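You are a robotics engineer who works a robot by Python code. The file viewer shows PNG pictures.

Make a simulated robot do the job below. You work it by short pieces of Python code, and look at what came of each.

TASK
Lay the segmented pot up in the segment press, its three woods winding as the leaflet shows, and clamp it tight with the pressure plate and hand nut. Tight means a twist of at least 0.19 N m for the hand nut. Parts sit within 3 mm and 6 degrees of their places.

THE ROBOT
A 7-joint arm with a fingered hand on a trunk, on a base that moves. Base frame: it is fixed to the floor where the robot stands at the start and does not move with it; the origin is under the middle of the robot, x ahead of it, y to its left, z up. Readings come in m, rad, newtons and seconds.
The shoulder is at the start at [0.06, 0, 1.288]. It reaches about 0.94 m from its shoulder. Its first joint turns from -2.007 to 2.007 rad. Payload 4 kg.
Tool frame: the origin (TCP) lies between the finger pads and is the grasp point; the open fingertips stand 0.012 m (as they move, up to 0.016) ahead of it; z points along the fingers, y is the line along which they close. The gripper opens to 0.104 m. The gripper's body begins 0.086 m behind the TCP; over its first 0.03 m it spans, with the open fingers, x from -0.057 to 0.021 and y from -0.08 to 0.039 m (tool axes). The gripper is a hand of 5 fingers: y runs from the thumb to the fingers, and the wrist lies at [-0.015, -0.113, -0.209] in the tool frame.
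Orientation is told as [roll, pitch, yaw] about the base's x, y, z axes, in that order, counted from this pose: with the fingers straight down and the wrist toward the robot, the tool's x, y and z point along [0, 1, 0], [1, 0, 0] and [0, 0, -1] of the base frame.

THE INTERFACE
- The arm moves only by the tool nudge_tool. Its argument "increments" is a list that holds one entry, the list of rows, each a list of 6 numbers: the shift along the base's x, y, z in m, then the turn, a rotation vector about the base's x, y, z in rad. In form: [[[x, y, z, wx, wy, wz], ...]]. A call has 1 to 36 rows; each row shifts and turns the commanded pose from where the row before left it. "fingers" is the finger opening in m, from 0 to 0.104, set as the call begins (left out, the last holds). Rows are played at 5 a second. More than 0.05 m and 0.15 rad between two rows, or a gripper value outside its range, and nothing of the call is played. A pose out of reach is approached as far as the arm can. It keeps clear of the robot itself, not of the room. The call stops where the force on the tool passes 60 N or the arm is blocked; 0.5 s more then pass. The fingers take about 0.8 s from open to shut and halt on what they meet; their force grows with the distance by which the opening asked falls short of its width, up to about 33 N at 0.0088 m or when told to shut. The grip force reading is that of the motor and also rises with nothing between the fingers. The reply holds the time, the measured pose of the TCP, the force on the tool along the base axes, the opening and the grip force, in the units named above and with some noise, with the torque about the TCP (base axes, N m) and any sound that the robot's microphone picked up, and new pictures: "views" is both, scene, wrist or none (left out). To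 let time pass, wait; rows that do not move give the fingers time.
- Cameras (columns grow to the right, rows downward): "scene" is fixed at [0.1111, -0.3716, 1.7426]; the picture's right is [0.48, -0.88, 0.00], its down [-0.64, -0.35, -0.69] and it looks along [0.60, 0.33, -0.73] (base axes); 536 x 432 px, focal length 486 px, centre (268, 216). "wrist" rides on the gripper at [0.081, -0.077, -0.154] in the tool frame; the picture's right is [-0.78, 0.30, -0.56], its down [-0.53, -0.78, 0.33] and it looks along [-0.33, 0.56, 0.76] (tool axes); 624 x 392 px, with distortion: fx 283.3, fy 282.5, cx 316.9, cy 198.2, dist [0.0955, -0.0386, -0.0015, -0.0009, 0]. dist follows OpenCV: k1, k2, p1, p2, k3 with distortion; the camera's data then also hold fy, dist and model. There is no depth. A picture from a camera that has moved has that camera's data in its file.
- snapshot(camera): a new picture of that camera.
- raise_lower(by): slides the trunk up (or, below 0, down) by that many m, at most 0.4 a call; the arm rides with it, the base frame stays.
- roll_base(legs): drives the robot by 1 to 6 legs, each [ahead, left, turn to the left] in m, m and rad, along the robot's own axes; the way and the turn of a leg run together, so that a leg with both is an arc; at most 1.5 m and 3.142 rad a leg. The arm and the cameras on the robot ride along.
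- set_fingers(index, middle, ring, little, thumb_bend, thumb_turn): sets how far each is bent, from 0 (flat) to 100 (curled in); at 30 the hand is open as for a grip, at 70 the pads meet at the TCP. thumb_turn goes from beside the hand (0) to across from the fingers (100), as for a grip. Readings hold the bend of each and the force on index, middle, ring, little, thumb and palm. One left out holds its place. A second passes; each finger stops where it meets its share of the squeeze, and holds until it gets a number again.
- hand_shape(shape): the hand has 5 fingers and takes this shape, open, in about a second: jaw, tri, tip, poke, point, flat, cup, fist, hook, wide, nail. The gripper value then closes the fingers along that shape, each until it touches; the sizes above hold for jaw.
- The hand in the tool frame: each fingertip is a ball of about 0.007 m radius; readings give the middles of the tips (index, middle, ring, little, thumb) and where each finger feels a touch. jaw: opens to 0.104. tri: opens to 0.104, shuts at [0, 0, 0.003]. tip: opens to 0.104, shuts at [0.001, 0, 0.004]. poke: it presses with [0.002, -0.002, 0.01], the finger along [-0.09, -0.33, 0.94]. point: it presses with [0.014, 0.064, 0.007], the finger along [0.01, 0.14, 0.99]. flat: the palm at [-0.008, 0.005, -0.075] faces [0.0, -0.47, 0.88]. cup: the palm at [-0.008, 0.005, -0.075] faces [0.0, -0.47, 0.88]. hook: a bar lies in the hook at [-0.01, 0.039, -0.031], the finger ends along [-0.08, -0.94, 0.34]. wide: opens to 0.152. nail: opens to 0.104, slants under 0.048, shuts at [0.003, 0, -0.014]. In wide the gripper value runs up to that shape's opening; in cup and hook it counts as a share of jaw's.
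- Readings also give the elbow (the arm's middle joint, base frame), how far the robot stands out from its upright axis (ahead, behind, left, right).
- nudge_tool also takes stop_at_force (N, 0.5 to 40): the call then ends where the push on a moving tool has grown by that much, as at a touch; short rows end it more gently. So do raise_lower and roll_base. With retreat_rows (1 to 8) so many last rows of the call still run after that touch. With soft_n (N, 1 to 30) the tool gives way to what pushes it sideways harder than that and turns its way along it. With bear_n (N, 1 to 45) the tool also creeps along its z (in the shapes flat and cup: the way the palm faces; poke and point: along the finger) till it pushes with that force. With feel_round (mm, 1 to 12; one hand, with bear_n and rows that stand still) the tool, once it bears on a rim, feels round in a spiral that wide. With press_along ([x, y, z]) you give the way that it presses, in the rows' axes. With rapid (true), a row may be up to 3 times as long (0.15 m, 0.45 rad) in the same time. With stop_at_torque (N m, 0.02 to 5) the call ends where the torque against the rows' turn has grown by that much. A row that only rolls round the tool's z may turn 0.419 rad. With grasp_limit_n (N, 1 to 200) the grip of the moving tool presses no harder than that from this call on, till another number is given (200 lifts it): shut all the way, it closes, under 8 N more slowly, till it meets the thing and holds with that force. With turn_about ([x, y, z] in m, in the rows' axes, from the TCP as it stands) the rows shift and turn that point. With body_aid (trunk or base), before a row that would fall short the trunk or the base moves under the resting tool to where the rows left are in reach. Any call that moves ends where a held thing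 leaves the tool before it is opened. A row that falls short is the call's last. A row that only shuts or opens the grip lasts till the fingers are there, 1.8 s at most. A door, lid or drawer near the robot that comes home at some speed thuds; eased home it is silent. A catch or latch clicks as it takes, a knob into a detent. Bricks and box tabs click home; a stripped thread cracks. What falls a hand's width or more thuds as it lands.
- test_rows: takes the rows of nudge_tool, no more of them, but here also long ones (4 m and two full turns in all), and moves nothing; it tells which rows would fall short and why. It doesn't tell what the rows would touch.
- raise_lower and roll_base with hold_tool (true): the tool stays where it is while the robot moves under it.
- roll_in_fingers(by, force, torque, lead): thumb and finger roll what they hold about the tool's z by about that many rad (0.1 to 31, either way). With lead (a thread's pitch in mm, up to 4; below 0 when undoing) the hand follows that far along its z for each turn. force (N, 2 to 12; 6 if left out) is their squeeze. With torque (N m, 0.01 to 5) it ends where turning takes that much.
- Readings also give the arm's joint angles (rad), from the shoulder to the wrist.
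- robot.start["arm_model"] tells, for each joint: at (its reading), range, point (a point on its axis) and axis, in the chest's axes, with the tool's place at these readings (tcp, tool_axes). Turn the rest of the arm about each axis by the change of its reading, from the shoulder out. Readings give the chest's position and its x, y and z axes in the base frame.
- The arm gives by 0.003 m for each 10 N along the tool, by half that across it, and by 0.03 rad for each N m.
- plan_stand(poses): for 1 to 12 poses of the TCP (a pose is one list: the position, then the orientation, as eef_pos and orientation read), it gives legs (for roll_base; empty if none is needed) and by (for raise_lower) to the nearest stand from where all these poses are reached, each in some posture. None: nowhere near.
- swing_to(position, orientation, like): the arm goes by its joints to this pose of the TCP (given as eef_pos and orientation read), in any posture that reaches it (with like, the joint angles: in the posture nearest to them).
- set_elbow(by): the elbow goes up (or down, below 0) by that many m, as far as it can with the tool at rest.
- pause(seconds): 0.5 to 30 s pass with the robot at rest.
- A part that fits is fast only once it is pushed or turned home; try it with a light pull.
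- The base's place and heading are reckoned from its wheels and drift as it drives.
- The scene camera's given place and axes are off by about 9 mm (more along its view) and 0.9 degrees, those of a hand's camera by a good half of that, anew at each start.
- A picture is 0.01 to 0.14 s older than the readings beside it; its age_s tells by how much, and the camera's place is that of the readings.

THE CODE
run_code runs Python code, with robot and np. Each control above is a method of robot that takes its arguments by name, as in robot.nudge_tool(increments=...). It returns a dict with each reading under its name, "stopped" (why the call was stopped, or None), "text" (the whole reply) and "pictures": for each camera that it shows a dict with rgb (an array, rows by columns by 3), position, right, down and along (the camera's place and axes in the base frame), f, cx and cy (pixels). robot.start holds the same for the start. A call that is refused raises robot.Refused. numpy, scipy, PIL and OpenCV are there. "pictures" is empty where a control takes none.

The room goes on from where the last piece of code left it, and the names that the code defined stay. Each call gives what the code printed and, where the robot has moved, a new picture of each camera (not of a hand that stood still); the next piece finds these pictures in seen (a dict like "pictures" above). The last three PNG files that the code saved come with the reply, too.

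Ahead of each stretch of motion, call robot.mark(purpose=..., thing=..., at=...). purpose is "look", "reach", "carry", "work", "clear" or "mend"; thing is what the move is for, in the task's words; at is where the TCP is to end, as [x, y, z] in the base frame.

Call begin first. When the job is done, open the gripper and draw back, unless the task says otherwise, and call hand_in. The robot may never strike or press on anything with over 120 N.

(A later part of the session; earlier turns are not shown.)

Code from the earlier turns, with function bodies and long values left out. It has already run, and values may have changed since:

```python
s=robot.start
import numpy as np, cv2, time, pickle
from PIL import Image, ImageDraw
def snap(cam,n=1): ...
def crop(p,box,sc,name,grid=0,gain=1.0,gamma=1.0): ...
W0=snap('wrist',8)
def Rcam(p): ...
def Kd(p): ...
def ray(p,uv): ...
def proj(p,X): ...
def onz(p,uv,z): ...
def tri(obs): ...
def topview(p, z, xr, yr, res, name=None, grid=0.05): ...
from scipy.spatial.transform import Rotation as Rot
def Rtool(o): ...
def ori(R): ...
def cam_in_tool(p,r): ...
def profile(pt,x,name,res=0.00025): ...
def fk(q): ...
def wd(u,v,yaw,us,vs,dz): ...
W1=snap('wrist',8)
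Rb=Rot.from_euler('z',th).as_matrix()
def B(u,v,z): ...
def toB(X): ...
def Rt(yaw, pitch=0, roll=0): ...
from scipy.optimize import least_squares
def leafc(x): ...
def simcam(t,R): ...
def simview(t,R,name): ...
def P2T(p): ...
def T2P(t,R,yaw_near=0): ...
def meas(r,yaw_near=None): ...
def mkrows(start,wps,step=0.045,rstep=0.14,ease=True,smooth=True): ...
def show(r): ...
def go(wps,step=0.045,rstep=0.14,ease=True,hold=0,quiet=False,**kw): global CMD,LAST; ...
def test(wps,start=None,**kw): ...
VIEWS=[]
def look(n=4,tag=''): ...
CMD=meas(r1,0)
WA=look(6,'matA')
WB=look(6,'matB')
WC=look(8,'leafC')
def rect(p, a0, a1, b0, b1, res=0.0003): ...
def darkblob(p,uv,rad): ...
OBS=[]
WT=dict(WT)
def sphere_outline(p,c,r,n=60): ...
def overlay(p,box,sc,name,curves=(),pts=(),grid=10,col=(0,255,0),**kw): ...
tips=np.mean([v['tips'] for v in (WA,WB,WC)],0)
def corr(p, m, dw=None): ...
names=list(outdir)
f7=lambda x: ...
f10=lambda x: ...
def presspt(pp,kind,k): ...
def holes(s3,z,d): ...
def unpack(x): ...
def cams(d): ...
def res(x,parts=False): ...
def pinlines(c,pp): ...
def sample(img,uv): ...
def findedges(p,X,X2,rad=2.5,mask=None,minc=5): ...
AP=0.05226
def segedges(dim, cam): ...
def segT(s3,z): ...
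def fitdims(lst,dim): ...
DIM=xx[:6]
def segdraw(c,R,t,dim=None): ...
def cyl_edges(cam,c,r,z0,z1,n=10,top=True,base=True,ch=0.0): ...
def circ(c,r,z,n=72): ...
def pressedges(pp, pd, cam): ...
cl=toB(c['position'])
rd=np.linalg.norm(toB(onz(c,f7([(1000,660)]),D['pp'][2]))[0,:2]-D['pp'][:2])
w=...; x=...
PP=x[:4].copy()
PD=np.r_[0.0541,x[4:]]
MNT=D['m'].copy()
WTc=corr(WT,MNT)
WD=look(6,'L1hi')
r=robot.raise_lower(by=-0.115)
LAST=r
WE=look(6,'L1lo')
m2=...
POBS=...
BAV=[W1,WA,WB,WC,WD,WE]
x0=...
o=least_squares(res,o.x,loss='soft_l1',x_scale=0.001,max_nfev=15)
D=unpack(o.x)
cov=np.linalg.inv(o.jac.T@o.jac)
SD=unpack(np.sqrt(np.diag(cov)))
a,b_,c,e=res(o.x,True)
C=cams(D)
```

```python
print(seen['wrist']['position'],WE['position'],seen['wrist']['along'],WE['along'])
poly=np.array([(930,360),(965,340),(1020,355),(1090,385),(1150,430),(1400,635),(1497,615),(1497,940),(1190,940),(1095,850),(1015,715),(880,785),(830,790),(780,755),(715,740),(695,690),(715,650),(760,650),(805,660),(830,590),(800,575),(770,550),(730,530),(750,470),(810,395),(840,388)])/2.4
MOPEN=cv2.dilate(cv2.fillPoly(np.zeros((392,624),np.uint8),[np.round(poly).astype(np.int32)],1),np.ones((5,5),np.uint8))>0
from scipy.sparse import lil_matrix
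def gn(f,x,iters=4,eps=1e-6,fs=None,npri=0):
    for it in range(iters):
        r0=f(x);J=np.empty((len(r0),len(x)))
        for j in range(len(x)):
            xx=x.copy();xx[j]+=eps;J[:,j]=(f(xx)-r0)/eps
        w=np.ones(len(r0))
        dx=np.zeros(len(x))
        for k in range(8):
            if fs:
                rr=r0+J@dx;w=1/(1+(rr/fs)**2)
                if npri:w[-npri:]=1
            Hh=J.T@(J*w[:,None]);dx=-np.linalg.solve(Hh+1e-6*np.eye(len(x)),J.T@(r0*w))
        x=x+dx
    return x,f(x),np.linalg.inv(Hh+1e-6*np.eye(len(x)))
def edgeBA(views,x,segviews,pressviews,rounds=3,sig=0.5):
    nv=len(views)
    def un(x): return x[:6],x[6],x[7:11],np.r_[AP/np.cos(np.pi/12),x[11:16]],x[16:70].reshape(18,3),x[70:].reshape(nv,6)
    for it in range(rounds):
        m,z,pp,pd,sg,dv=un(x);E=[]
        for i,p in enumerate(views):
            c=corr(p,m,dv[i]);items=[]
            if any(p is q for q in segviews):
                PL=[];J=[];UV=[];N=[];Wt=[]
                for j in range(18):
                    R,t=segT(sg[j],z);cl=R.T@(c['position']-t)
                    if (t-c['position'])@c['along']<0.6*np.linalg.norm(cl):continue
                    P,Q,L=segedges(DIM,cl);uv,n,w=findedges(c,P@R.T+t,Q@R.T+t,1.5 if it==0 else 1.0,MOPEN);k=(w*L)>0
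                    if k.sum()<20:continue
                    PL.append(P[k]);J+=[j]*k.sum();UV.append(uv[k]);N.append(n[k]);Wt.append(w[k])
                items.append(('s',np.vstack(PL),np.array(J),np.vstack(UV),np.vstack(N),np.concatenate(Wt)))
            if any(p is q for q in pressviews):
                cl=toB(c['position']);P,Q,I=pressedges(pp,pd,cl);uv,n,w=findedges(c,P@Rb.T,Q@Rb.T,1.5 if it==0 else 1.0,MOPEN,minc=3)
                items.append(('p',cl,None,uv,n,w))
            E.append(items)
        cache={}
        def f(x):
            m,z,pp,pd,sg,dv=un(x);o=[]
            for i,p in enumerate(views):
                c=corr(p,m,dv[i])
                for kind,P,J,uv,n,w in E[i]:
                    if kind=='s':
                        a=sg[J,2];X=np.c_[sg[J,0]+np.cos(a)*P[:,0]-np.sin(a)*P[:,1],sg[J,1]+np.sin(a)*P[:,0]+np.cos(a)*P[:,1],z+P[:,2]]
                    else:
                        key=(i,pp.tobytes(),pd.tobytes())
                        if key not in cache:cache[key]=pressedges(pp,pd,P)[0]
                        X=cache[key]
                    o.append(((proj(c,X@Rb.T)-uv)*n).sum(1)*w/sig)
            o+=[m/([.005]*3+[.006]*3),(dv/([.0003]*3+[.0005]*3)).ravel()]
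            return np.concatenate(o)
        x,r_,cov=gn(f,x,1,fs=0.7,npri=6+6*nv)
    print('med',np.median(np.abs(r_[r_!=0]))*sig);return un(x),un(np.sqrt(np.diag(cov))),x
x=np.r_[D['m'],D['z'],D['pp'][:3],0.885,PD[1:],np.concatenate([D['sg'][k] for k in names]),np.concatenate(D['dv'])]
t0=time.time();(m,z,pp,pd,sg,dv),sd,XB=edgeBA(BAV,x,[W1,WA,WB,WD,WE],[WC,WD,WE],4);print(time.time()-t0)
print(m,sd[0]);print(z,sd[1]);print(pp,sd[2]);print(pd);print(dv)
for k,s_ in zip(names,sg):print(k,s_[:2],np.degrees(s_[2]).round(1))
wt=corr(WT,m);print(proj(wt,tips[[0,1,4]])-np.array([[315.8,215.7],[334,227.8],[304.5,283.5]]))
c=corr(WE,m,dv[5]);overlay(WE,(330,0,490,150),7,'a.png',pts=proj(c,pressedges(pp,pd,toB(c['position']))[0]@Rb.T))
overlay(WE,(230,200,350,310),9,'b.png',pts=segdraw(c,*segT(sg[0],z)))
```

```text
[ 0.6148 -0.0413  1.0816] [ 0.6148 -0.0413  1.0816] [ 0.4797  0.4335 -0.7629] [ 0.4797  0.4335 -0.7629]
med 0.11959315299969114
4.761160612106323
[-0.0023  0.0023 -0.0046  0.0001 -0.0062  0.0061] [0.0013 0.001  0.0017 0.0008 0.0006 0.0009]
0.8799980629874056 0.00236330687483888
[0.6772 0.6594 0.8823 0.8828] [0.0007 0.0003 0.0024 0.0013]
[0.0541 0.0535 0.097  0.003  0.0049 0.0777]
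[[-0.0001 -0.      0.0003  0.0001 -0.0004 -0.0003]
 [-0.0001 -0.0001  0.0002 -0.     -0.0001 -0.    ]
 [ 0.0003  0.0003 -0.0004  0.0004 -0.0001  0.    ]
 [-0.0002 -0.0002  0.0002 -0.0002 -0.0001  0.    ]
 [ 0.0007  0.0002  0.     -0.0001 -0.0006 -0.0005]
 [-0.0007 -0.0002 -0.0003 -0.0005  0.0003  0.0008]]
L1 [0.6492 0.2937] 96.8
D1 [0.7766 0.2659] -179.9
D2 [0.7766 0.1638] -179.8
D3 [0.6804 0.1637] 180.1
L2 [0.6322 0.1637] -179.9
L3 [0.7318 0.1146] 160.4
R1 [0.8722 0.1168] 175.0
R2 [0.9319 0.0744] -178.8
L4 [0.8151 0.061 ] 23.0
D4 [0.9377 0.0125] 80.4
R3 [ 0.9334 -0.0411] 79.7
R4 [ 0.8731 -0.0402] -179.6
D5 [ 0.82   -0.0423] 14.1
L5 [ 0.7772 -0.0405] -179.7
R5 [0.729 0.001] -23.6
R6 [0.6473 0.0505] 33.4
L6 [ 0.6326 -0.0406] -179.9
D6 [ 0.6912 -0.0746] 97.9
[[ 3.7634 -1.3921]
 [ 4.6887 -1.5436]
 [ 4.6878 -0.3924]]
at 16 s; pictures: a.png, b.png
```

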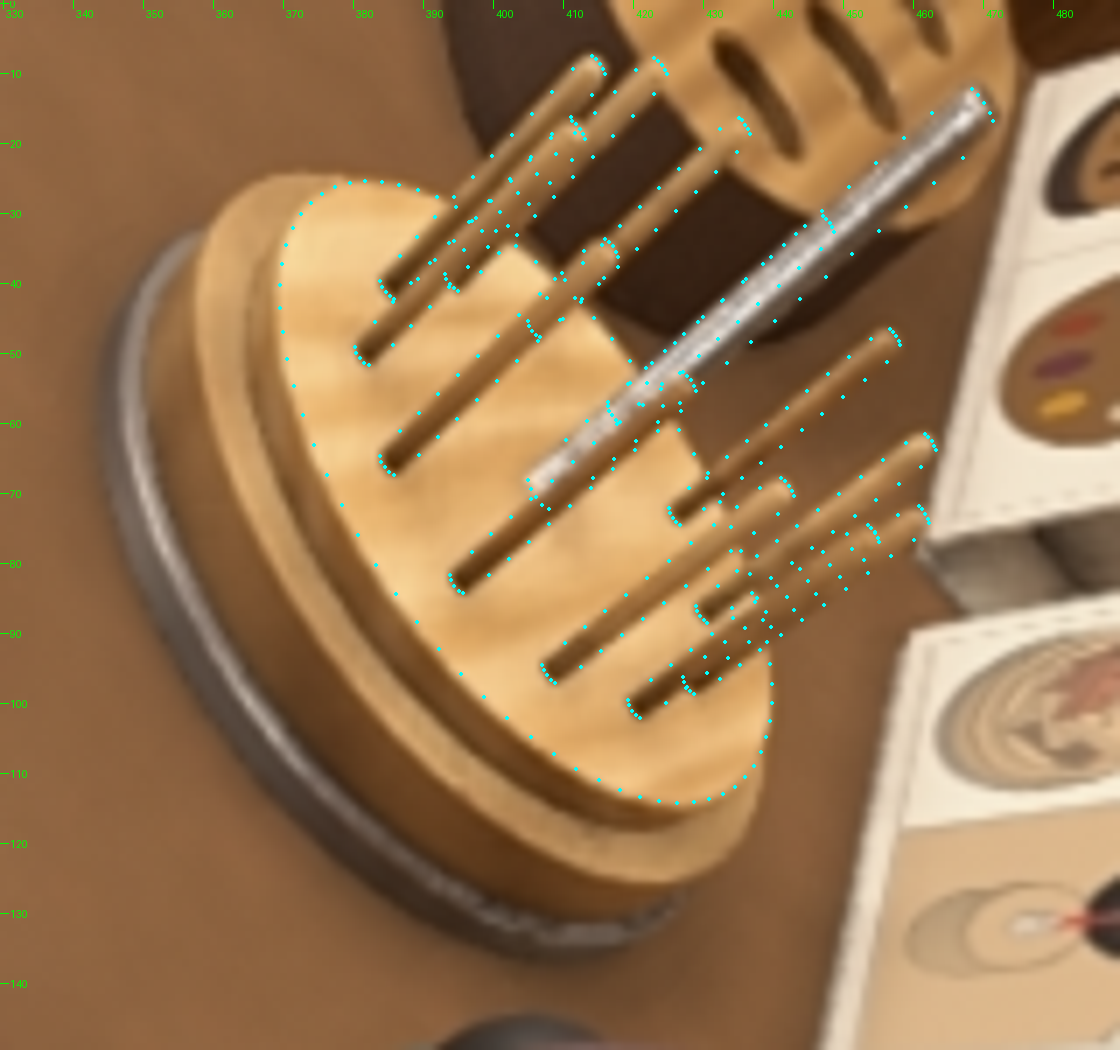

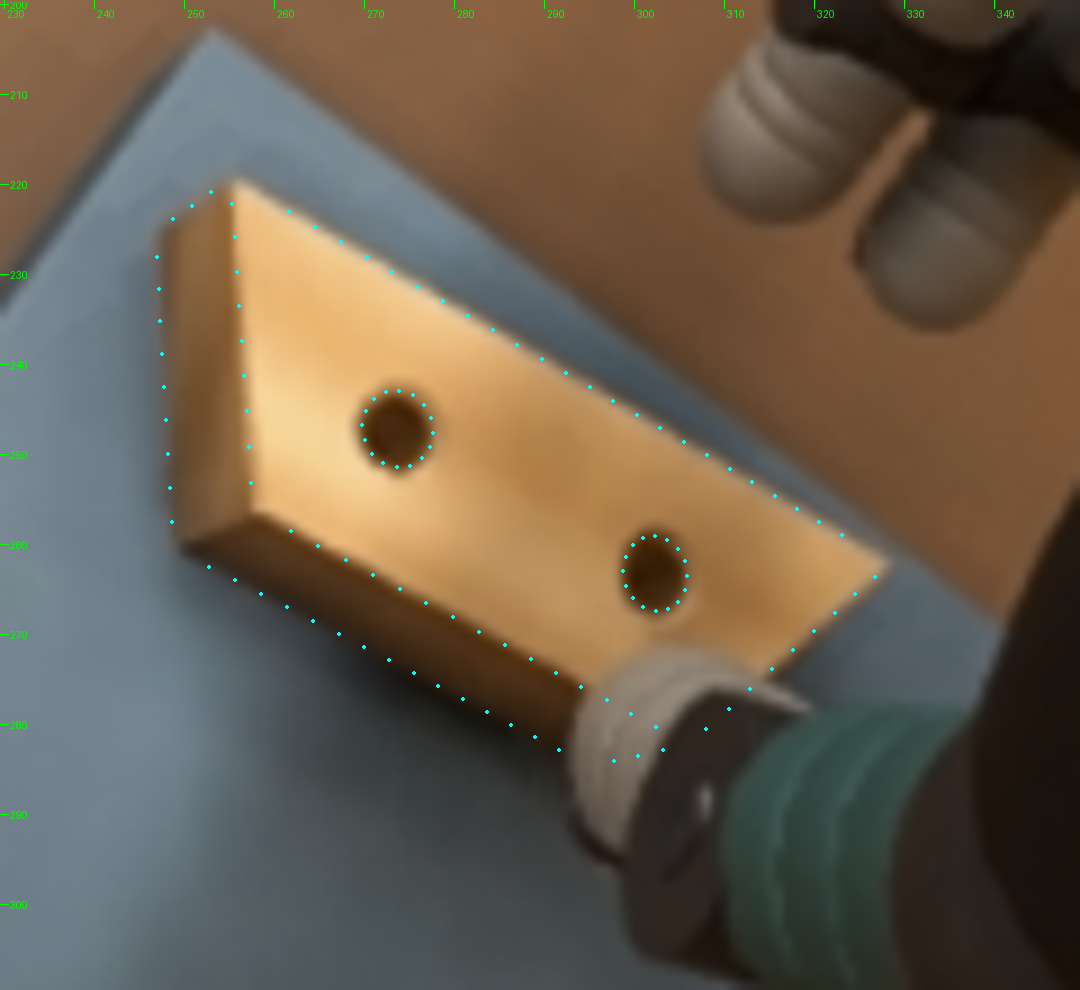

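```python
import inspect
TIPUV=np.array([[315.8,215.7],[333.6,227.7],[304.5,283.3]]);TIPS0=tips[[0,1,4]].copy()
src='''
def edgeBA(views,x,segviews,pressviews,rounds=3,sig=0.5,dvs=(.0004,.0005)):
    nv=len(views)
    def un(x): return x[:6],x[6],x[7:11],np.r_[AP/np.cos(np.pi/12),x[11:16]],x[16:70].reshape(18,3),x[70:].reshape(nv,6)
    for it in range(rounds):
        m,z,pp,pd,sg,dv=un(x);E=[]
        for i,p in enumerate(views):
            c=corr(p,m,dv[i]);items=[];mask=p.get('mask',MOPEN)
            if any(p is q for q in segviews):
                PL=[];J=[];UV=[];N=[];Wt=[]
                for j in range(18):
                    if names[j] in p.get('gone',()):continue
                    R,t=segT(sg[j],z);cl=R.T@(c['position']-t)
                    if (t-c['position'])@c['along']<0.6*np.linalg.norm(cl):continue
                    P,Q,L=segedges(DIM,cl);uv,n,w=findedges(c,P@R.T+t,Q@R.T+t,1.5 if it==0 else 1.0,mask);k=(w*L)>0
                    if k.sum()<20:continue
                    PL.append(P[k]);J+=[j]*k.sum();UV.append(uv[k]);N.append(n[k]);Wt.append(w[k])
                items.append(('s',np.vstack(PL),np.array(J),np.vstack(UV),np.vstack(N),np.concatenate(Wt)))
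            if any(p is q for q in pressviews):
                cl=toB(c['position']);P,Q,I=pressedges(pp,pd,cl);uv,n,w=findedges(c,P@Rb.T,Q@Rb.T,1.5 if it==0 else 1.0,mask,minc=3)
                items.append(('p',cl,None,uv,n,w))
            E.append(items)
        cache={}
        def f(x):
            m,z,pp,pd,sg,dv=un(x);o=[]
            for i,p in enumerate(views):
                c=corr(p,m,dv[i])
                for kind,P,J,uv,n,w in E[i]:
                    if kind=='s':
                        a=sg[J,2];X=np.c_[sg[J,0]+np.cos(a)*P[:,0]-np.sin(a)*P[:,1],sg[J,1]+np.sin(a)*P[:,0]+np.cos(a)*P[:,1],z+P[:,2]]
                    else:
                        key=(i,pp.tobytes(),pd.tobytes())
                        if key not in cache:cache[key]=pressedges(pp,pd,P)[0]
                        X=cache[key]
                    o.append(((proj(c,X@Rb.T)-uv)*n).sum(1)*w/sig)
            o+=[(proj(corr(WT,m),TIPS0)-TIPUV).ravel()/1.2,m/([.005]*3+[.006]*3),(dv/([dvs[0]]*3+[dvs[1]]*3)).ravel()]
            return np.concatenate(o)
        x,r_,cov=gn(f,x,1,fs=0.7,npri=12+6*nv)
    print('med',np.median(np.abs(r_[r_!=0]))*sig);return un(x),un(np.sqrt(np.diag(cov))),x
'''
exec(src)
(m,z,pp,pd,sg,dv),sd,XB=edgeBA(BAV,XB,[W1,WA,WB,WD,WE],[WC,WD,WE],3)
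print(m,sd[0]);print(z,sd[1]);print(pp,sd[2]);print(pd);print(dv);print(sg[0])
print(proj(corr(WT,m),TIPS0)-TIPUV)
def toolpose(p):
    R=Rot.from_matrix(Rcam(p)).as_matrix()@Rcam(WT).T; return p['position']-R@WT['position'],R
for p in VIEWS:
    a=T2P(*toolpose(p),p['cmd'][3]);b=T2P(p['eef'],Rtool(p['ori']),p['cmd'][3]);print(p['tag'],(a-p['cmd'])*[1e3,1e3,1e3,1,1,1],(b-p['cmd'])*[1e3,1e3,1e3,1,1,1])
```

```text
med 0.11992674856076047
[ 0.0003  0.0007 -0.0079  0.0009 -0.0068  0.0047] [0.0004 0.0004 0.0007 0.0007 0.0006 0.0007]
0.8844296026050261 0.0008642264809067861
[0.6762 0.6591 0.8869 0.8843] [0.0005 0.0004 0.0009 0.0011]
[0.0541 0.0535 0.0969 0.003  0.0049 0.0777]
[[-0.     -0.0002  0.0004  0.     -0.0003 -0.0003]
 [-0.0002  0.      0.0002  0.     -0.     -0.    ]
 [ 0.0005  0.0005 -0.0005  0.0003 -0.0002  0.    ]
 [ 0.0001 -0.0003  0.0004 -0.0001 -0.0003  0.    ]
 [ 0.0006  0.0002 -0.0001 -0.0002 -0.0003 -0.0004]
 [-0.0009 -0.0003 -0.0004 -0.0005  0.0002  0.0009]]
[0.6489 0.2939 1.6905]
[[0.2922 0.7915]
 [1.3777 0.5389]
 [0.7727 1.0551]]
matA [ 2.3285  0.6445  0.2572 -0.0979 -0.296   0.0668] [ 2.0037  0.5899  0.4    -0.0486 -0.2292  0.0573]
matB [ 0.1447  1.019   1.7938  0.0647  0.1547 -0.0067] [0.359  1.8007 1.6    0.0767 0.136  0.1146]
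leafC [-0.508   2.3535 -0.6549 -0.0229  0.0558  0.249 ] [ 0.114   1.5162 -0.3    -0.0272  0.0482  0.1719]
L1hi [ 0.5836 -0.4186  1.8159 -0.003  -0.1286  0.2502] [-1.7217  0.8463  2.1     0.0667 -0.      0.1719]
L1lo [ 1.8182  0.3269  2.4306 -0.1251 -0.0778  0.2168] [-0.2065 -0.1306  0.7     0.0667 -0.      0.1719]
at 16 s; pictures: none, as the robot has not moved
```

```python
W0['eef']=np.array(s['eef_pos']);W0['ori']=np.array(s['orientation'])
def fitmount(vs):
    cR=Rot.from_matrix([Rtool(p['ori']).T@Rcam(p) for p in vs]).mean().as_matrix()
    A=[];y=[]
    for p in vs:
        R=Rot.from_matrix(Rcam(p)).as_matrix()@cR.T;A.append(np.c_[R,np.eye(3)]);y.append(p['position']-p['eef'])
    A=np.vstack(A+[np.c_[np.eye(3)*0.7,np.zeros((3,3))]]);y=np.concatenate(y+[0.7*np.array([.081,-.077,-.154])])
    x=np.linalg.lstsq(A,y,rcond=None)[0];print(x,(A@x-y).reshape(-1,3)*1000);return cR,x[:3],x[3:]
cR,cpos,bias=fitmount([W0,W1]+VIEWS)
WT=dict(WT);WT['position']=cpos;WT['right'],WT['down'],WT['along']=cR.T
(m,z,pp,pd,sg,dv),sd,XB=edgeBA(BAV,XB,[W1,WA,WB,WD,WE],[WC,WD,WE],3)
print(m,sd[0]);print(z,sd[1]);print(pp,sd[2]);print(pd);print(dv);print(sg[0])
print(proj(corr(WT,m),TIPS0)-TIPUV)
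for p in VIEWS:
    a=T2P(*toolpose(p),p['cmd'][3]);b=T2P(p['eef'],Rtool(p['ori']),p['cmd'][3]);print(p['tag'],(a-p['cmd'])*[1e3,1e3,1e3,1,1,1],(b-p['cmd'])*[1e3,1e3,1e3,1,1,1])
```

```text
[ 0.0814 -0.0772 -0.1544  0.0014  0.0001 -0.0001] [[ 0.3022  0.9087 -0.8678]
 [-0.4634  0.2573  0.3572]
 [-0.4072 -0.0677  0.5995]
 [ 0.3793  0.4005  0.0732]
 [ 0.093  -1.3413  0.3845]
 [ 0.2645  0.7676  0.7343]
 [-0.1685 -0.9252 -1.281 ]
 [ 0.2469 -0.1128 -0.2658]]
med 0.1200521237814772
[ 0.0003  0.0003 -0.008   0.0009 -0.007   0.0044] [0.0004 0.0004 0.0007 0.0007 0.0006 0.0007]
0.8846891979141508 0.0008676741809090907
[0.676  0.6594 0.8871 0.8847] [0.0005 0.0004 0.0009 0.0011]
[0.0541 0.0535 0.0969 0.003  0.0049 0.0777]
[[-0.0001 -0.0002  0.0005 -0.     -0.0003 -0.0003]
 [-0.0003  0.0001  0.0002  0.      0.     -0.    ]
 [ 0.0003  0.0005 -0.0006  0.0004 -0.0001 -0.    ]
 [-0.0001 -0.0002  0.0004 -0.     -0.0002  0.    ]
 [ 0.0008  0.0001 -0.     -0.0002 -0.0004 -0.0005]
 [-0.0007 -0.0003 -0.0004 -0.0005  0.0001  0.0008]]
[0.6489 0.2942 1.6909]
[[-0.4734 -0.3928]
 [ 0.5476 -0.6872]
 [-0.0349 -0.6615]]
matA [ 3.5857  1.5082 -0.3145 -0.0475 -0.2715  0.05  ] [ 2.0037  0.5899  0.4    -0.0486 -0.2292  0.0573]
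matB [ 1.4063  1.976   1.4118  0.1157  0.1791 -0.031 ] [0.359  1.8007 1.6    0.0767 0.136  0.1146]
leafC [ 0.7293  3.403  -0.7995  0.03    0.0804  0.2156] [ 0.114   1.5162 -0.3    -0.0272  0.0482  0.1719]
L1hi [-0.4228  0.7307  1.2507  0.0474 -0.1039  0.2333] [-1.7217  0.8463  2.1     0.0667 -0.      0.1719]
L1lo [ 0.8145  1.4789  1.866  -0.0747 -0.0531  0.1999] [-0.2065 -0.1306  0.7     0.0667 -0.      0.1719]
at 16 s; pictures: none, as the robot has not moved
```

```python
MNT=m.copy();ZS=z;PP=pp.copy();PD=pd.copy();SG={k:s_.copy() for k,s_ in zip(names,sg)};WTc=corr(WT,MNT)
OFF=np.array([0.0010,0.0015,0.0010])   # camera-frame minus command-frame
g=np.r_[SG['L1'][:2],ZS-0.003]-OFF;ya=np.degrees(SG['L1'][2])
r=go([(g[0],g[1],g[2]+0.02,ya,0,0),(*g,ya,0,0)],step=0.012,stop_at_force=5)
r=go([CMD],fingers=0.0,grasp_limit_n=8,hold=1)
print(r['fingertips'],r['text'])
WG=look(6,'L1grasp')
c=corr(WG,MNT);overlay(WG,(250,180,380,310),8,'b.png',pts=segdraw(c,*segT(SG['L1'],ZS)))
```

```text
t 18.7 stop: None | pose [ 0.6469  0.2927  0.883  96.5521 -0.      0.1719] | F [-0.1, 0.5, 0.3] T [0.0, 0.02, 0.04] | w 0.0345 gf 0.1 ff [0.1, 0.0, 0.0, 0.0, 0.0, 0.0] | q [0.539, 1.028, 0.653, 1.705, 0.119, 0.691, -1.908]
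    ["joints allow a turn about the tool's z of: [6.283, -2.443]"]
t 20.1 stop: None | pose [ 0.6468  0.2928  0.8829 96.6667 -0.      0.1719] | F [-0.7, -0.3, -0.2] T [0.01, 0.01, -0.01] | w 0.0219 gf 8.5 ff [3.7, 3.9, 0.1, 0.1, 7.6, 0.0] | q [0.539, 1.028, 0.653, 1.705, 0.119, 0.691, -1.908]
    ['mean force: [-0.03, -0.03, 0.24]', 'touch: [[0.0088, 0.0125, 0.0041], [-0.0086, 0.012, 0.0038], -, -, [-0.0001, -0.0128, 0.0032]]', "joints allow a turn about the tool's z of: [6.283, -2.443]"]
[[0.008, 0.0169, 0.0038], [-0.0088, 0.0175, 0.0035], [-0.0247, -0.007, -0.0601], [-0.0363, -0.0075, -0.0665], [-0.0002, -0.019, 0.0023]] t: 20.1
eef_pos: [0.7099, 0.0106, 0.8829]
orientation: [0.003, 0.0, 1.277]
contact_force: [-0.7, -0.3, -0.2]
mean force: [-0.03, -0.03, 0.24]
torque: [0.01, 0.01, -0.01]
gripper_width: 0.0219
gripper_force: 8.5
shape: tri
bend: [63.0, 63.0, 98.0, 99.0, 61.0, 100.0]
finger forces: [3.7, 3.9, 0.1, 0.1, 7.6, 0.0]
fingertips: [[0.008, 0.0169, 0.0038], [-0.0088, 0.0175, 0.0035], [-0.0247, -0.007, -0.0601], [-0.0363, -0.0075, -0.0665], [-0.0002, -0.019, 0.0023]]
touch: [[0.0088, 0.0125, 0.0041], [-0.0086, 0.012, 0.0038], -, -, [-0.0001, -0.0128, 0.0032]]
joint angles: [0.539, 1.028, 0.653, 1.705, 0.119, 0.691, -1.908]
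elbow: [0.4563, -0.1418, 1.355]
joints allow a turn about the tool's z of: [6.283, -2.443]
trunk travel left (down, up): [-0.753, 0.237]
robot x, y, heading: [0.2357, 0.1305, -0.419]
stands out: [0.569, 0.276, 0.276, 0.276]
chest position: [0.2353, 0.1298, 1.1727]
chest axes: [[0.9126, -0.4088, -0.0017], [0.4088, 0.9126, -0.0002], [0.0017, -0.0005, 1.0]]
at 20 s; pictures: scene, wrist, b.png
```

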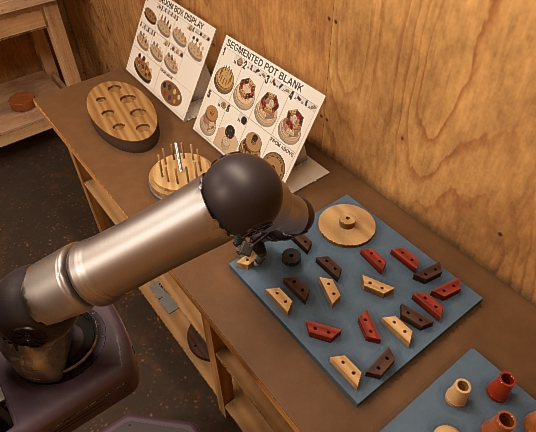

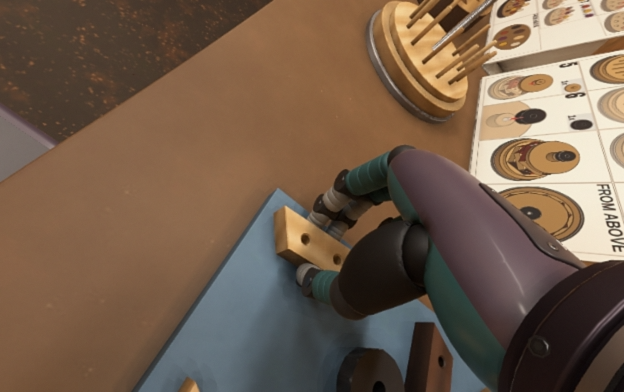

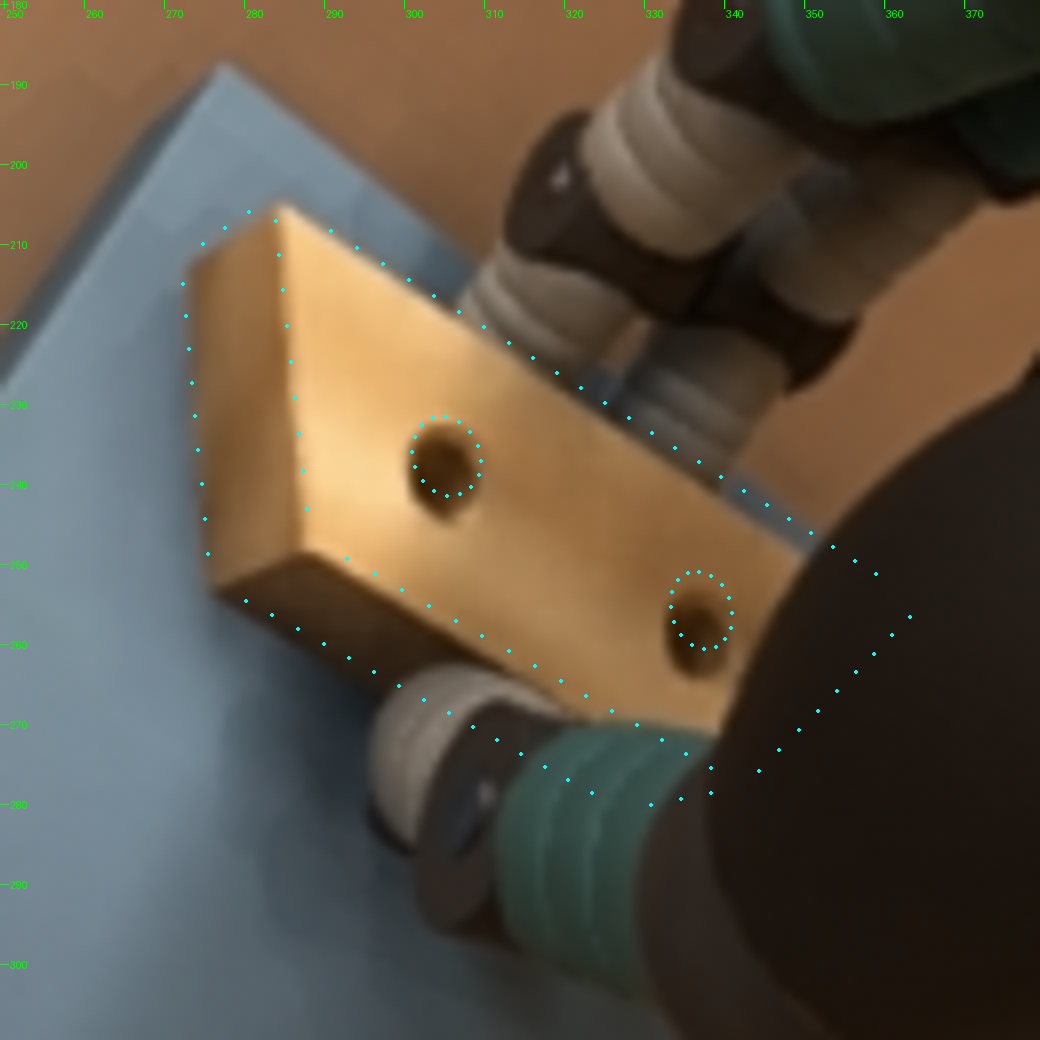

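```python
def mk(poly,d=5): return cv2.dilate(cv2.fillPoly(np.zeros((392,624),np.uint8),[np.round(np.array(poly)).astype(np.int32)],1),np.ones((d,d),np.uint8))>0
thumb=[(295,277),(297,267),(306,262),(318,268),(328,269),(338,271),(344,258),(352,246),(365,234),(380,224),(400,215),(624,260),(624,392),(495,392),(425,300),(370,322),(350,322),(330,305),(302,298)]
MTH=mk(thumb,3)
MCL=MOPEN|mk(thumb)|mk([(306,219),(312,200),(322,192),(334,178),(345,168),(390,150),(400,215),(340,245)])
def segloc(x,mode):
    # pose of the segment in the tool frame; mode +1: thumb inside (outward = +y), -1: thumb outside
    Rn=np.array([[0,mode,0],[mode,0,0],[0,0,-1.]]).T
    return Rot.from_rotvec(x[3:6]).as_matrix()@Rn,x[:3]
def fitheld(p,mode,x0,prior=None,draw=None,rads=(4,3,2,1.2,1.0)):
    c=dict(WTc,rgb=p['rgb']);x=np.array(x0,float)
    pri=np.array(x0,float) if prior is None else prior
    for it,rad in enumerate(rads):
        R,t=segloc(x,mode);P,Q,L=segedges(DIM,R.T@(c['position']-t))
        uv,n,w=findedges(c,P@R.T+t,Q@R.T+t,rad,MTH,minc=2.5);w=w*L
        def f(x):
            R,t=segloc(x,mode);return np.r_[((proj(c,P@R.T+t)-uv)*n).sum(1)*w/0.3,(x-pri)/[.01,.003,.002,.1,.1,.1]]
        x,r_,cov=gn(f,x,2,fs=max(0.8,rad*0.8),npri=6)
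    R,t=segloc(x,mode)
    if draw:overlay(p,(255,185,375,295),8,draw,pts=segdraw(c,R,t),gamma=0.75)
    e=np.abs(r_[:-6][w>0])*.3/w[w>0]
    print('held',x[:3]*1000,np.degrees(x[3:]),'sd',np.sqrt(np.diag(cov))[:3]*1000,np.degrees(np.sqrt(np.diag(cov))[3:]),'n',(w>0).sum(),'med %.2f in %.2f'%(np.median(e),(e<.5).mean()))
    return x
xh=fitheld(WG,1,[0,0,-0.002,0,0,0.03],draw='b.png')
print(T2P(*toolpose(WG),90))
```

```text
held [-0.5249 -0.429  -2.7243] [ 0.2354 -0.3203  1.8478] sd [0.159  0.1929 0.3537] [0.3714 0.3564 0.2637] n 84 med 0.17 in 0.80
[ 0.6485  0.2928  0.8823 96.5222 -0.0449  0.231 ]
at 20 s; pictures: b.png
```

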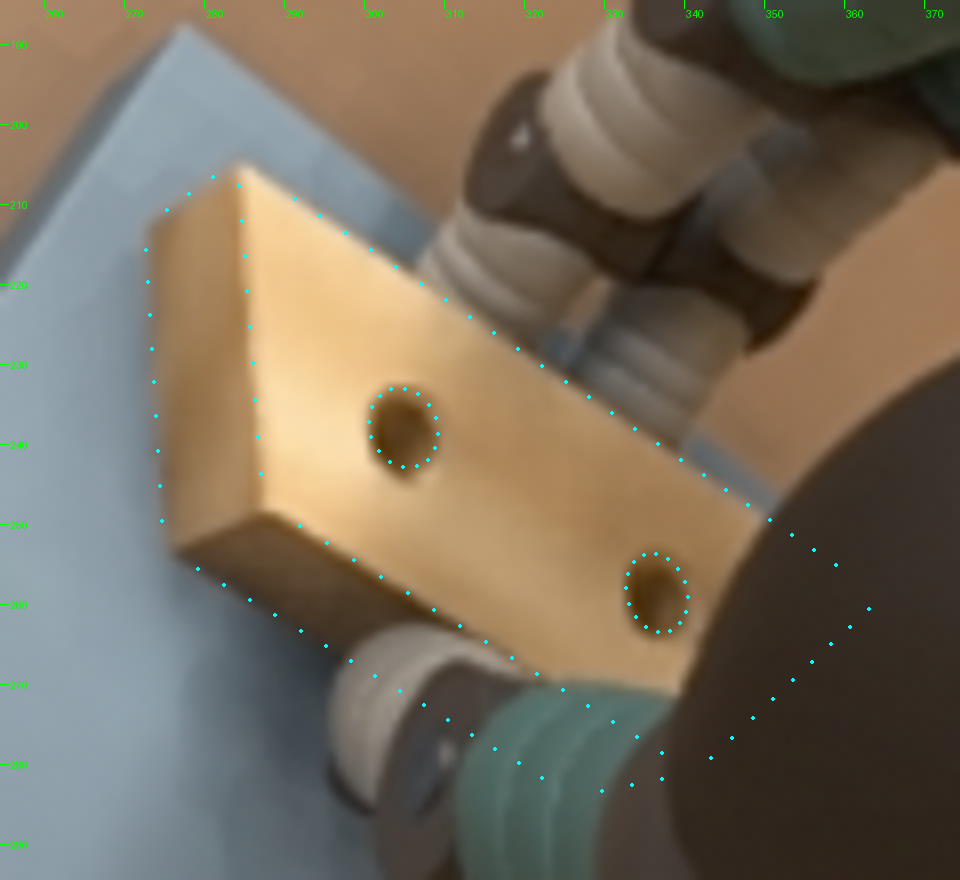

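```python
def slotaz(ring,i): # ring 0..2, i 0..5 : L,D,R,L,D,R
    return (np.degrees(PP[3])+105+30*ring+60*i)%360
def segworld(az,zbot,pp=None):
    pp=PP if pp is None else pp;a=np.radians(az)
    return segT([pp[0]+AP*np.cos(a),pp[1]+AP*np.sin(a),a],zbot+DIM[2])
def tool_for(Rw,tw,xh,mode,yaw_near):
    Rl,tl=segloc(xh,mode);R=Rw@Rl.T;return T2P(tw-R@tl,R,yaw_near)
def bez(a,b,h1,h2,n=24,ang=(0.0,1.0)):
    a=np.array(a,float);b=np.array(b,float);o=[]
    for t in np.linspace(0,1,n+1)[1:]:
        w=np.array([(1-t)**3,3*t*(1-t)**2,3*t*t*(1-t),t**3]);sm=w[2]+w[3]
        p=a+(b-a)*sm;p[2]+=w[1]*h1+w[2]*h2
        sa=np.clip((sm-ang[0])/(ang[1]-ang[0]),0,1);p[3:]=a[3:]+(b[3:]-a[3:])*sa;o.append(p)
    return o
# rough hand and segment body as balls in the tool frame
def chain(ps,rs,n=4): return [np.r_[np.array(a)+(np.array(b)-np.array(a))*s_,ra+(rb-ra)*s_] for a,b,ra,rb in zip(ps[:-1],ps[1:],rs[:-1],rs[1:]) for s_ in np.linspace(0,1,n)]
HB=np.array(chain([(0,-.021,.0025),(.001,-.031,-.017),(.004,-.038,-.05),(.005,-.03,-.085)],[.007,.008,.011,.018])+chain([(.0085,.02,.004),(.009,.03,-.012),(.01,.037,-.032),(.012,.03,-.075)],[.007,.007,.008,.01])+chain([(-.0087,.02,.0035),(-.009,.034,-.012),(-.009,.043,-.034),(-.009,.03,-.08)],[.007,.007,.008,.01])+chain([(-.025,-.007,-.058),(-.026,0,-.04),(-.027,.022,-.036),(-.028,.03,-.078)],[.007,.007,.008,.01])+chain([(-.036,-.007,-.064),(-.04,0,-.05),(-.044,.016,-.046),(-.046,.026,-.08)],[.007,.007,.008,.01]))
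SB=np.array([(x,y,.0153,.001) for x in(-.037,-.018,0,.018,.037) for y in(-.0125,.0125)])
def clearance(wps,held=True):
    Bs=np.vstack([HB,SB]) if held else HB;best=[]
    cyl=[(PP[0],PP[1],PP[2]+PD[2],.005)]+[(PP[0]+PD[0]*np.cos(PP[3]+k*np.pi/6),PP[1]+PD[0]*np.sin(PP[3]+k*np.pi/6),PP[2]+PD[1],.003) for k in range(12)]
    cyl=np.array(cyl)
    for p in wps:
        t,R=P2T(np.r_[np.array(p[:3])+OFF,p[3:]]);X=toB(Bs[:,:3]@R.T+t)
        dh=np.maximum(np.linalg.norm(X[:,None,:2]-cyl[None,:,:2],axis=2)-cyl[None,:,3],0);dz=np.maximum(X[:,None,2]-cyl[None,:,2],0)
        best.append((np.hypot(dh,dz)-Bs[:,3:4]).min())
    return np.round(np.array(best)*1000).astype(int)
print([round(slotaz(0,i),1) for i in range(6)])
ZP=PP[2]+PD[1]
mode=1;az=slotaz(0,3)
xh0=xh.copy();xh0[3:5]=0
tg=tool_for(*segworld(az,ZP+0.006),xh0,mode,0);tg[:3]-=OFF;print(tg)
wp=[CMD+[0,0,.015,0,0,0]];wp+=bez(wp[0],tg,0.14,0.09)
print(clearance(wp),max(w[2] for w in wp));print(test(wp))
```

```text
[np.float64(155.7), np.float64(215.7), np.float64(275.7), np.float64(335.7), np.float64(35.7), np.float64(95.7)]
[  0.7232   0.6367   0.9608 -22.4638  -0.       0.    ]
[257 256 252 246 238 229 219 207 193 177 155 135 115  99  84  72  64  54  41  34  34  25  16  10   5] 1.0171148249837685
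every row is in reach
fingertips at the last pose, as now bent (base frame): [[0.935, 0.289, 0.959], [0.922, 0.277, 0.959], [0.894, 0.284, 1.023], [0.886, 0.276, 1.029], [0.904, 0.309, 0.96]]
at 20 s; pictures: scene, wrist
```

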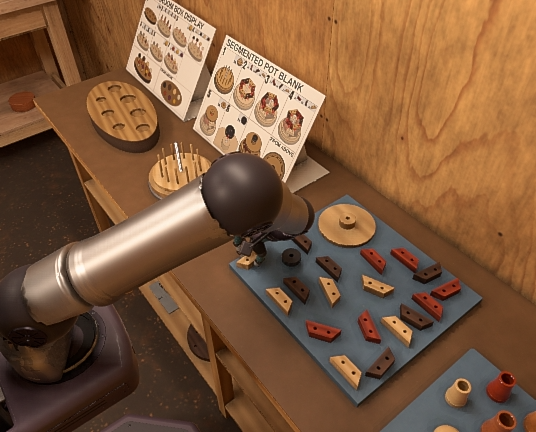

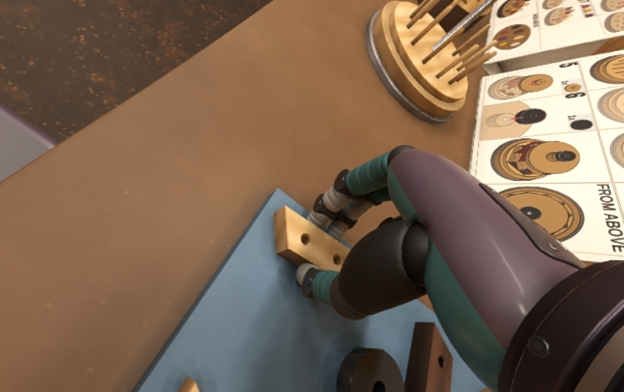

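```python
robot.mark(purpose='carry',thing='light segment, ring 1',at=[float(x) for x in B(tg[0],tg[1],tg[2]-0.022)])
r=go(wp)
WH=look(8,'hover1');print(r['elbow'])
xh=fitheld(WH,1,xh,draw='b.png')
c=corr(WH,MNT);overlay(WH,(150,150,400,392),4.5,'a.png',pts=proj(c,pressedges(PP,PD,toB(c['position']))[0]@Rb.T))
```

```text
t 25.0 stop: None | pose [  0.7236   0.637    0.9628 -22.2793  -0.      -0.1719] | F [-0.3, -0.9, -0.9] T [0.0, 0.02, -0.01] | w 0.0207 gf 8.1 ff [3.1, 4.2, 0.0, 0.0, 7.3, 0.1] | q [-1.34, 1.276, -1.056, 1.1, 0.473, 0.874, 1.063]
    ['touch: [[0.0089, 0.0119, 0.004], [-0.009, 0.0122, 0.0042], -, -, [0.0003, -0.013, 0.0033]]', "joints allow a turn about the tool's z of: [0.873, -2.793]"]
[0.4909, 0.3713, 1.2754]
held [-0.2596 -1.9515 -3.5942] [-2.5767  1.0523  0.5176] sd [0.1751 0.2303 0.3908] [0.5642 0.4088 0.2902] n 80 med 0.20 in 0.85
at 25 s; pictures: scene, wrist, b.png, a.png
```

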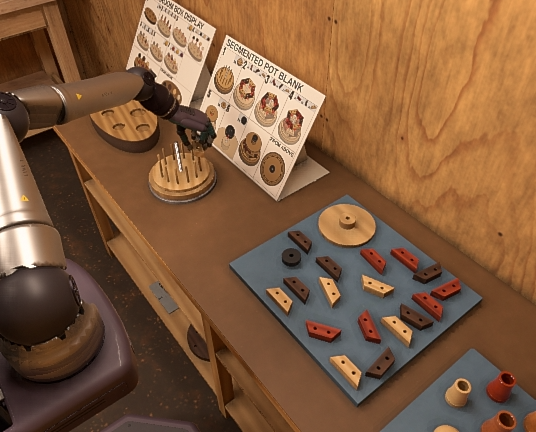

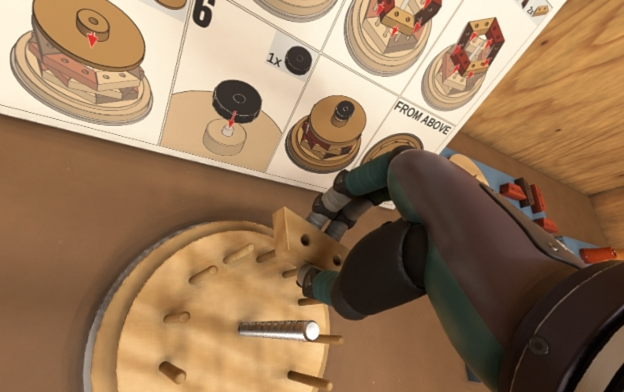

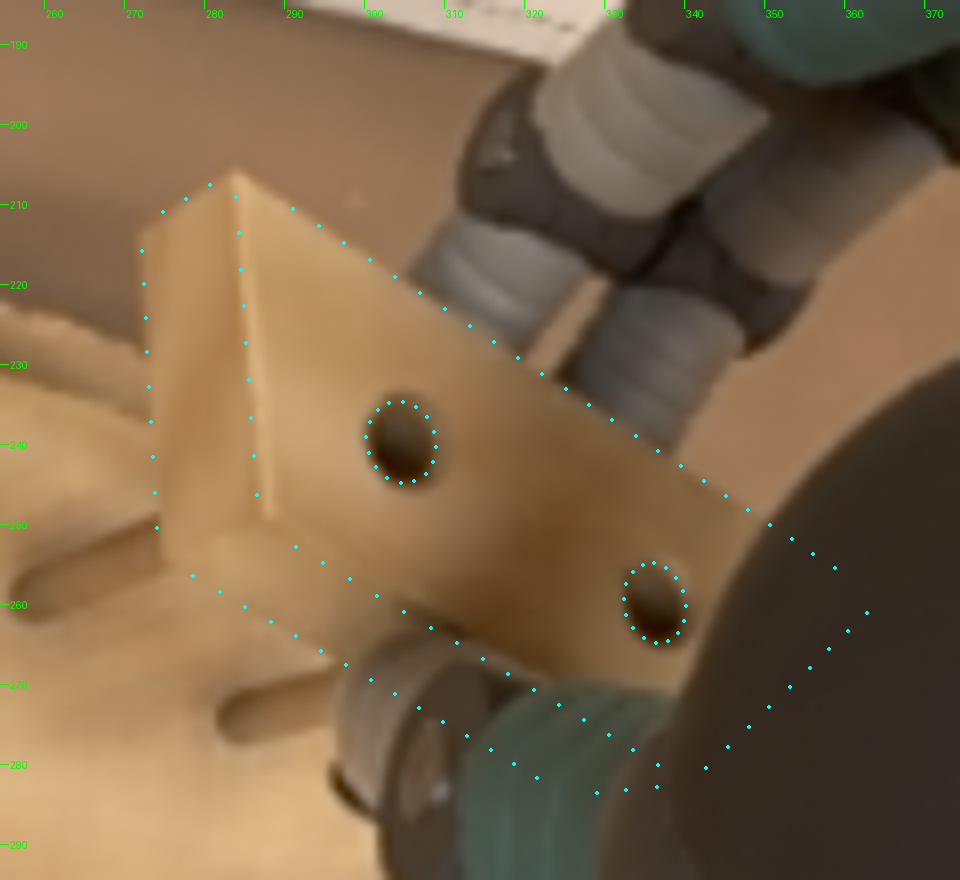

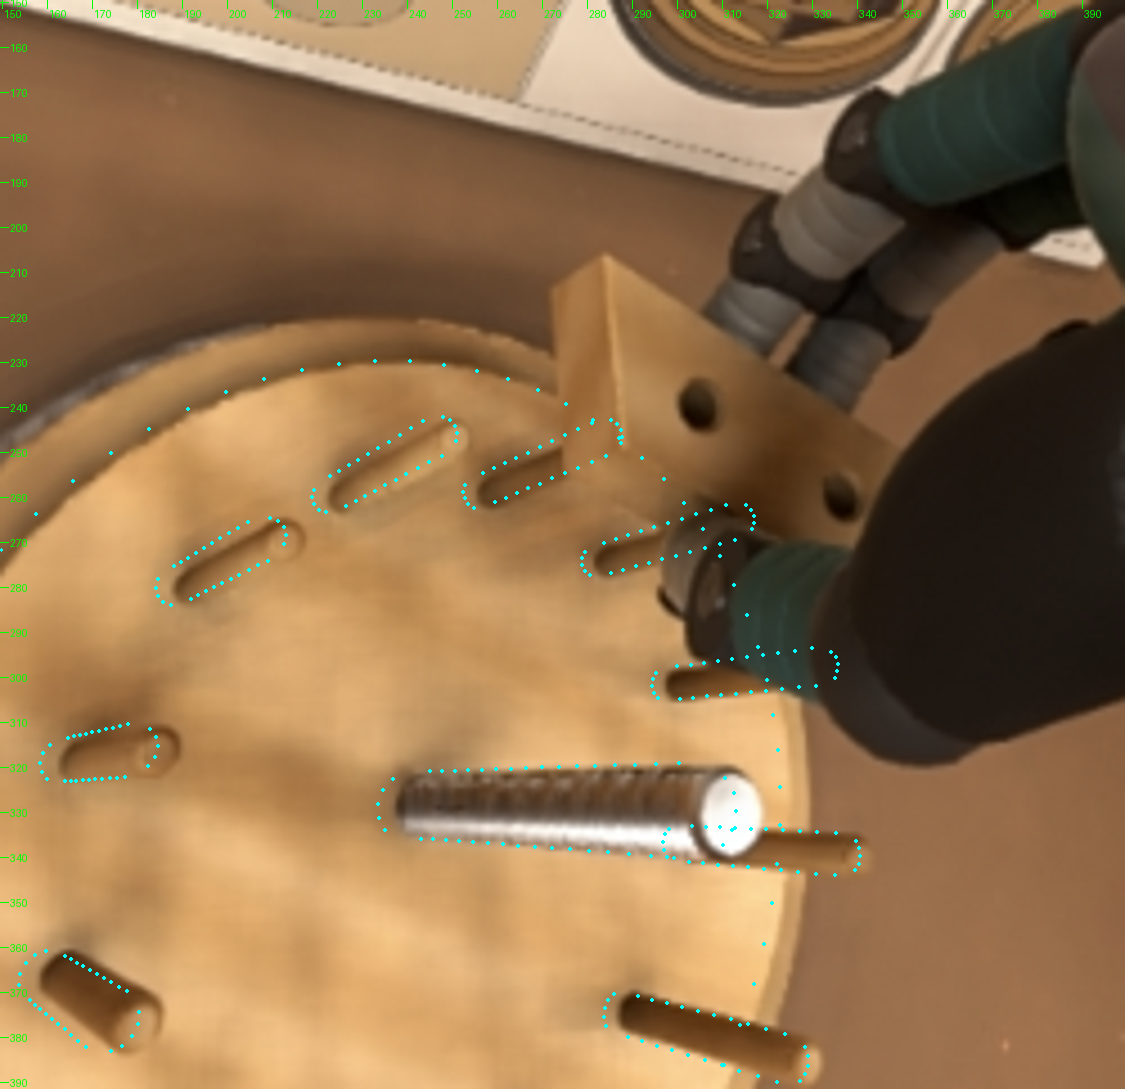

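```python
print(LAST['fingertips'])
def enh(p,box,sc,lo=None,hi=None):
    a=p['rgb'][box[1]:box[3],box[0]:box[2]].astype(np.float32)
    a=cv2.resize(a,None,fx=sc,fy=sc,interpolation=cv2.INTER_CUBIC)
    b=cv2.GaussianBlur(a,(0,0),sc*7); a=128+(a-b)*3.0+(b-b.mean())*0.4
    return np.clip(a,0,255).astype(np.uint8)
def dots(a,box,sc,uv,col=(0,255,255)):
    a=a.copy()
    for x,y in uv: cv2.circle(a,(int((x-box[0]+.5)*sc),int((y-box[1]+.5)*sc)),1,col,-1)
    return a
box=(262,196,352,280)
xg=fitheld(WG,1,[0,0,-0.002,0,0,0.03])
Image.fromarray(np.vstack([np.hstack([enh(WG,box,8),enh(WH,box,8)]),np.hstack([dots(enh(WG,box,8),box,8,segdraw(WTc,*segloc(xg,1))),dots(enh(WH,box,8),box,8,segdraw(WTc,*segloc(xh,1)))])])).save('a.png')
```

```text
[[0.0092, 0.0171, 0.0037], [-0.0088, 0.0175, 0.0035], [-0.0242, -0.0046, -0.0663], [-0.037, -0.0065, -0.071], [-0.0002, -0.019, 0.0023]]
held [-0.5249 -0.429  -2.7243] [ 0.2354 -0.3203  1.8478] sd [0.159  0.1929 0.3537] [0.3714 0.3564 0.2637] n 84 med 0.17 in 0.80
at 25 s; pictures: a.png
```

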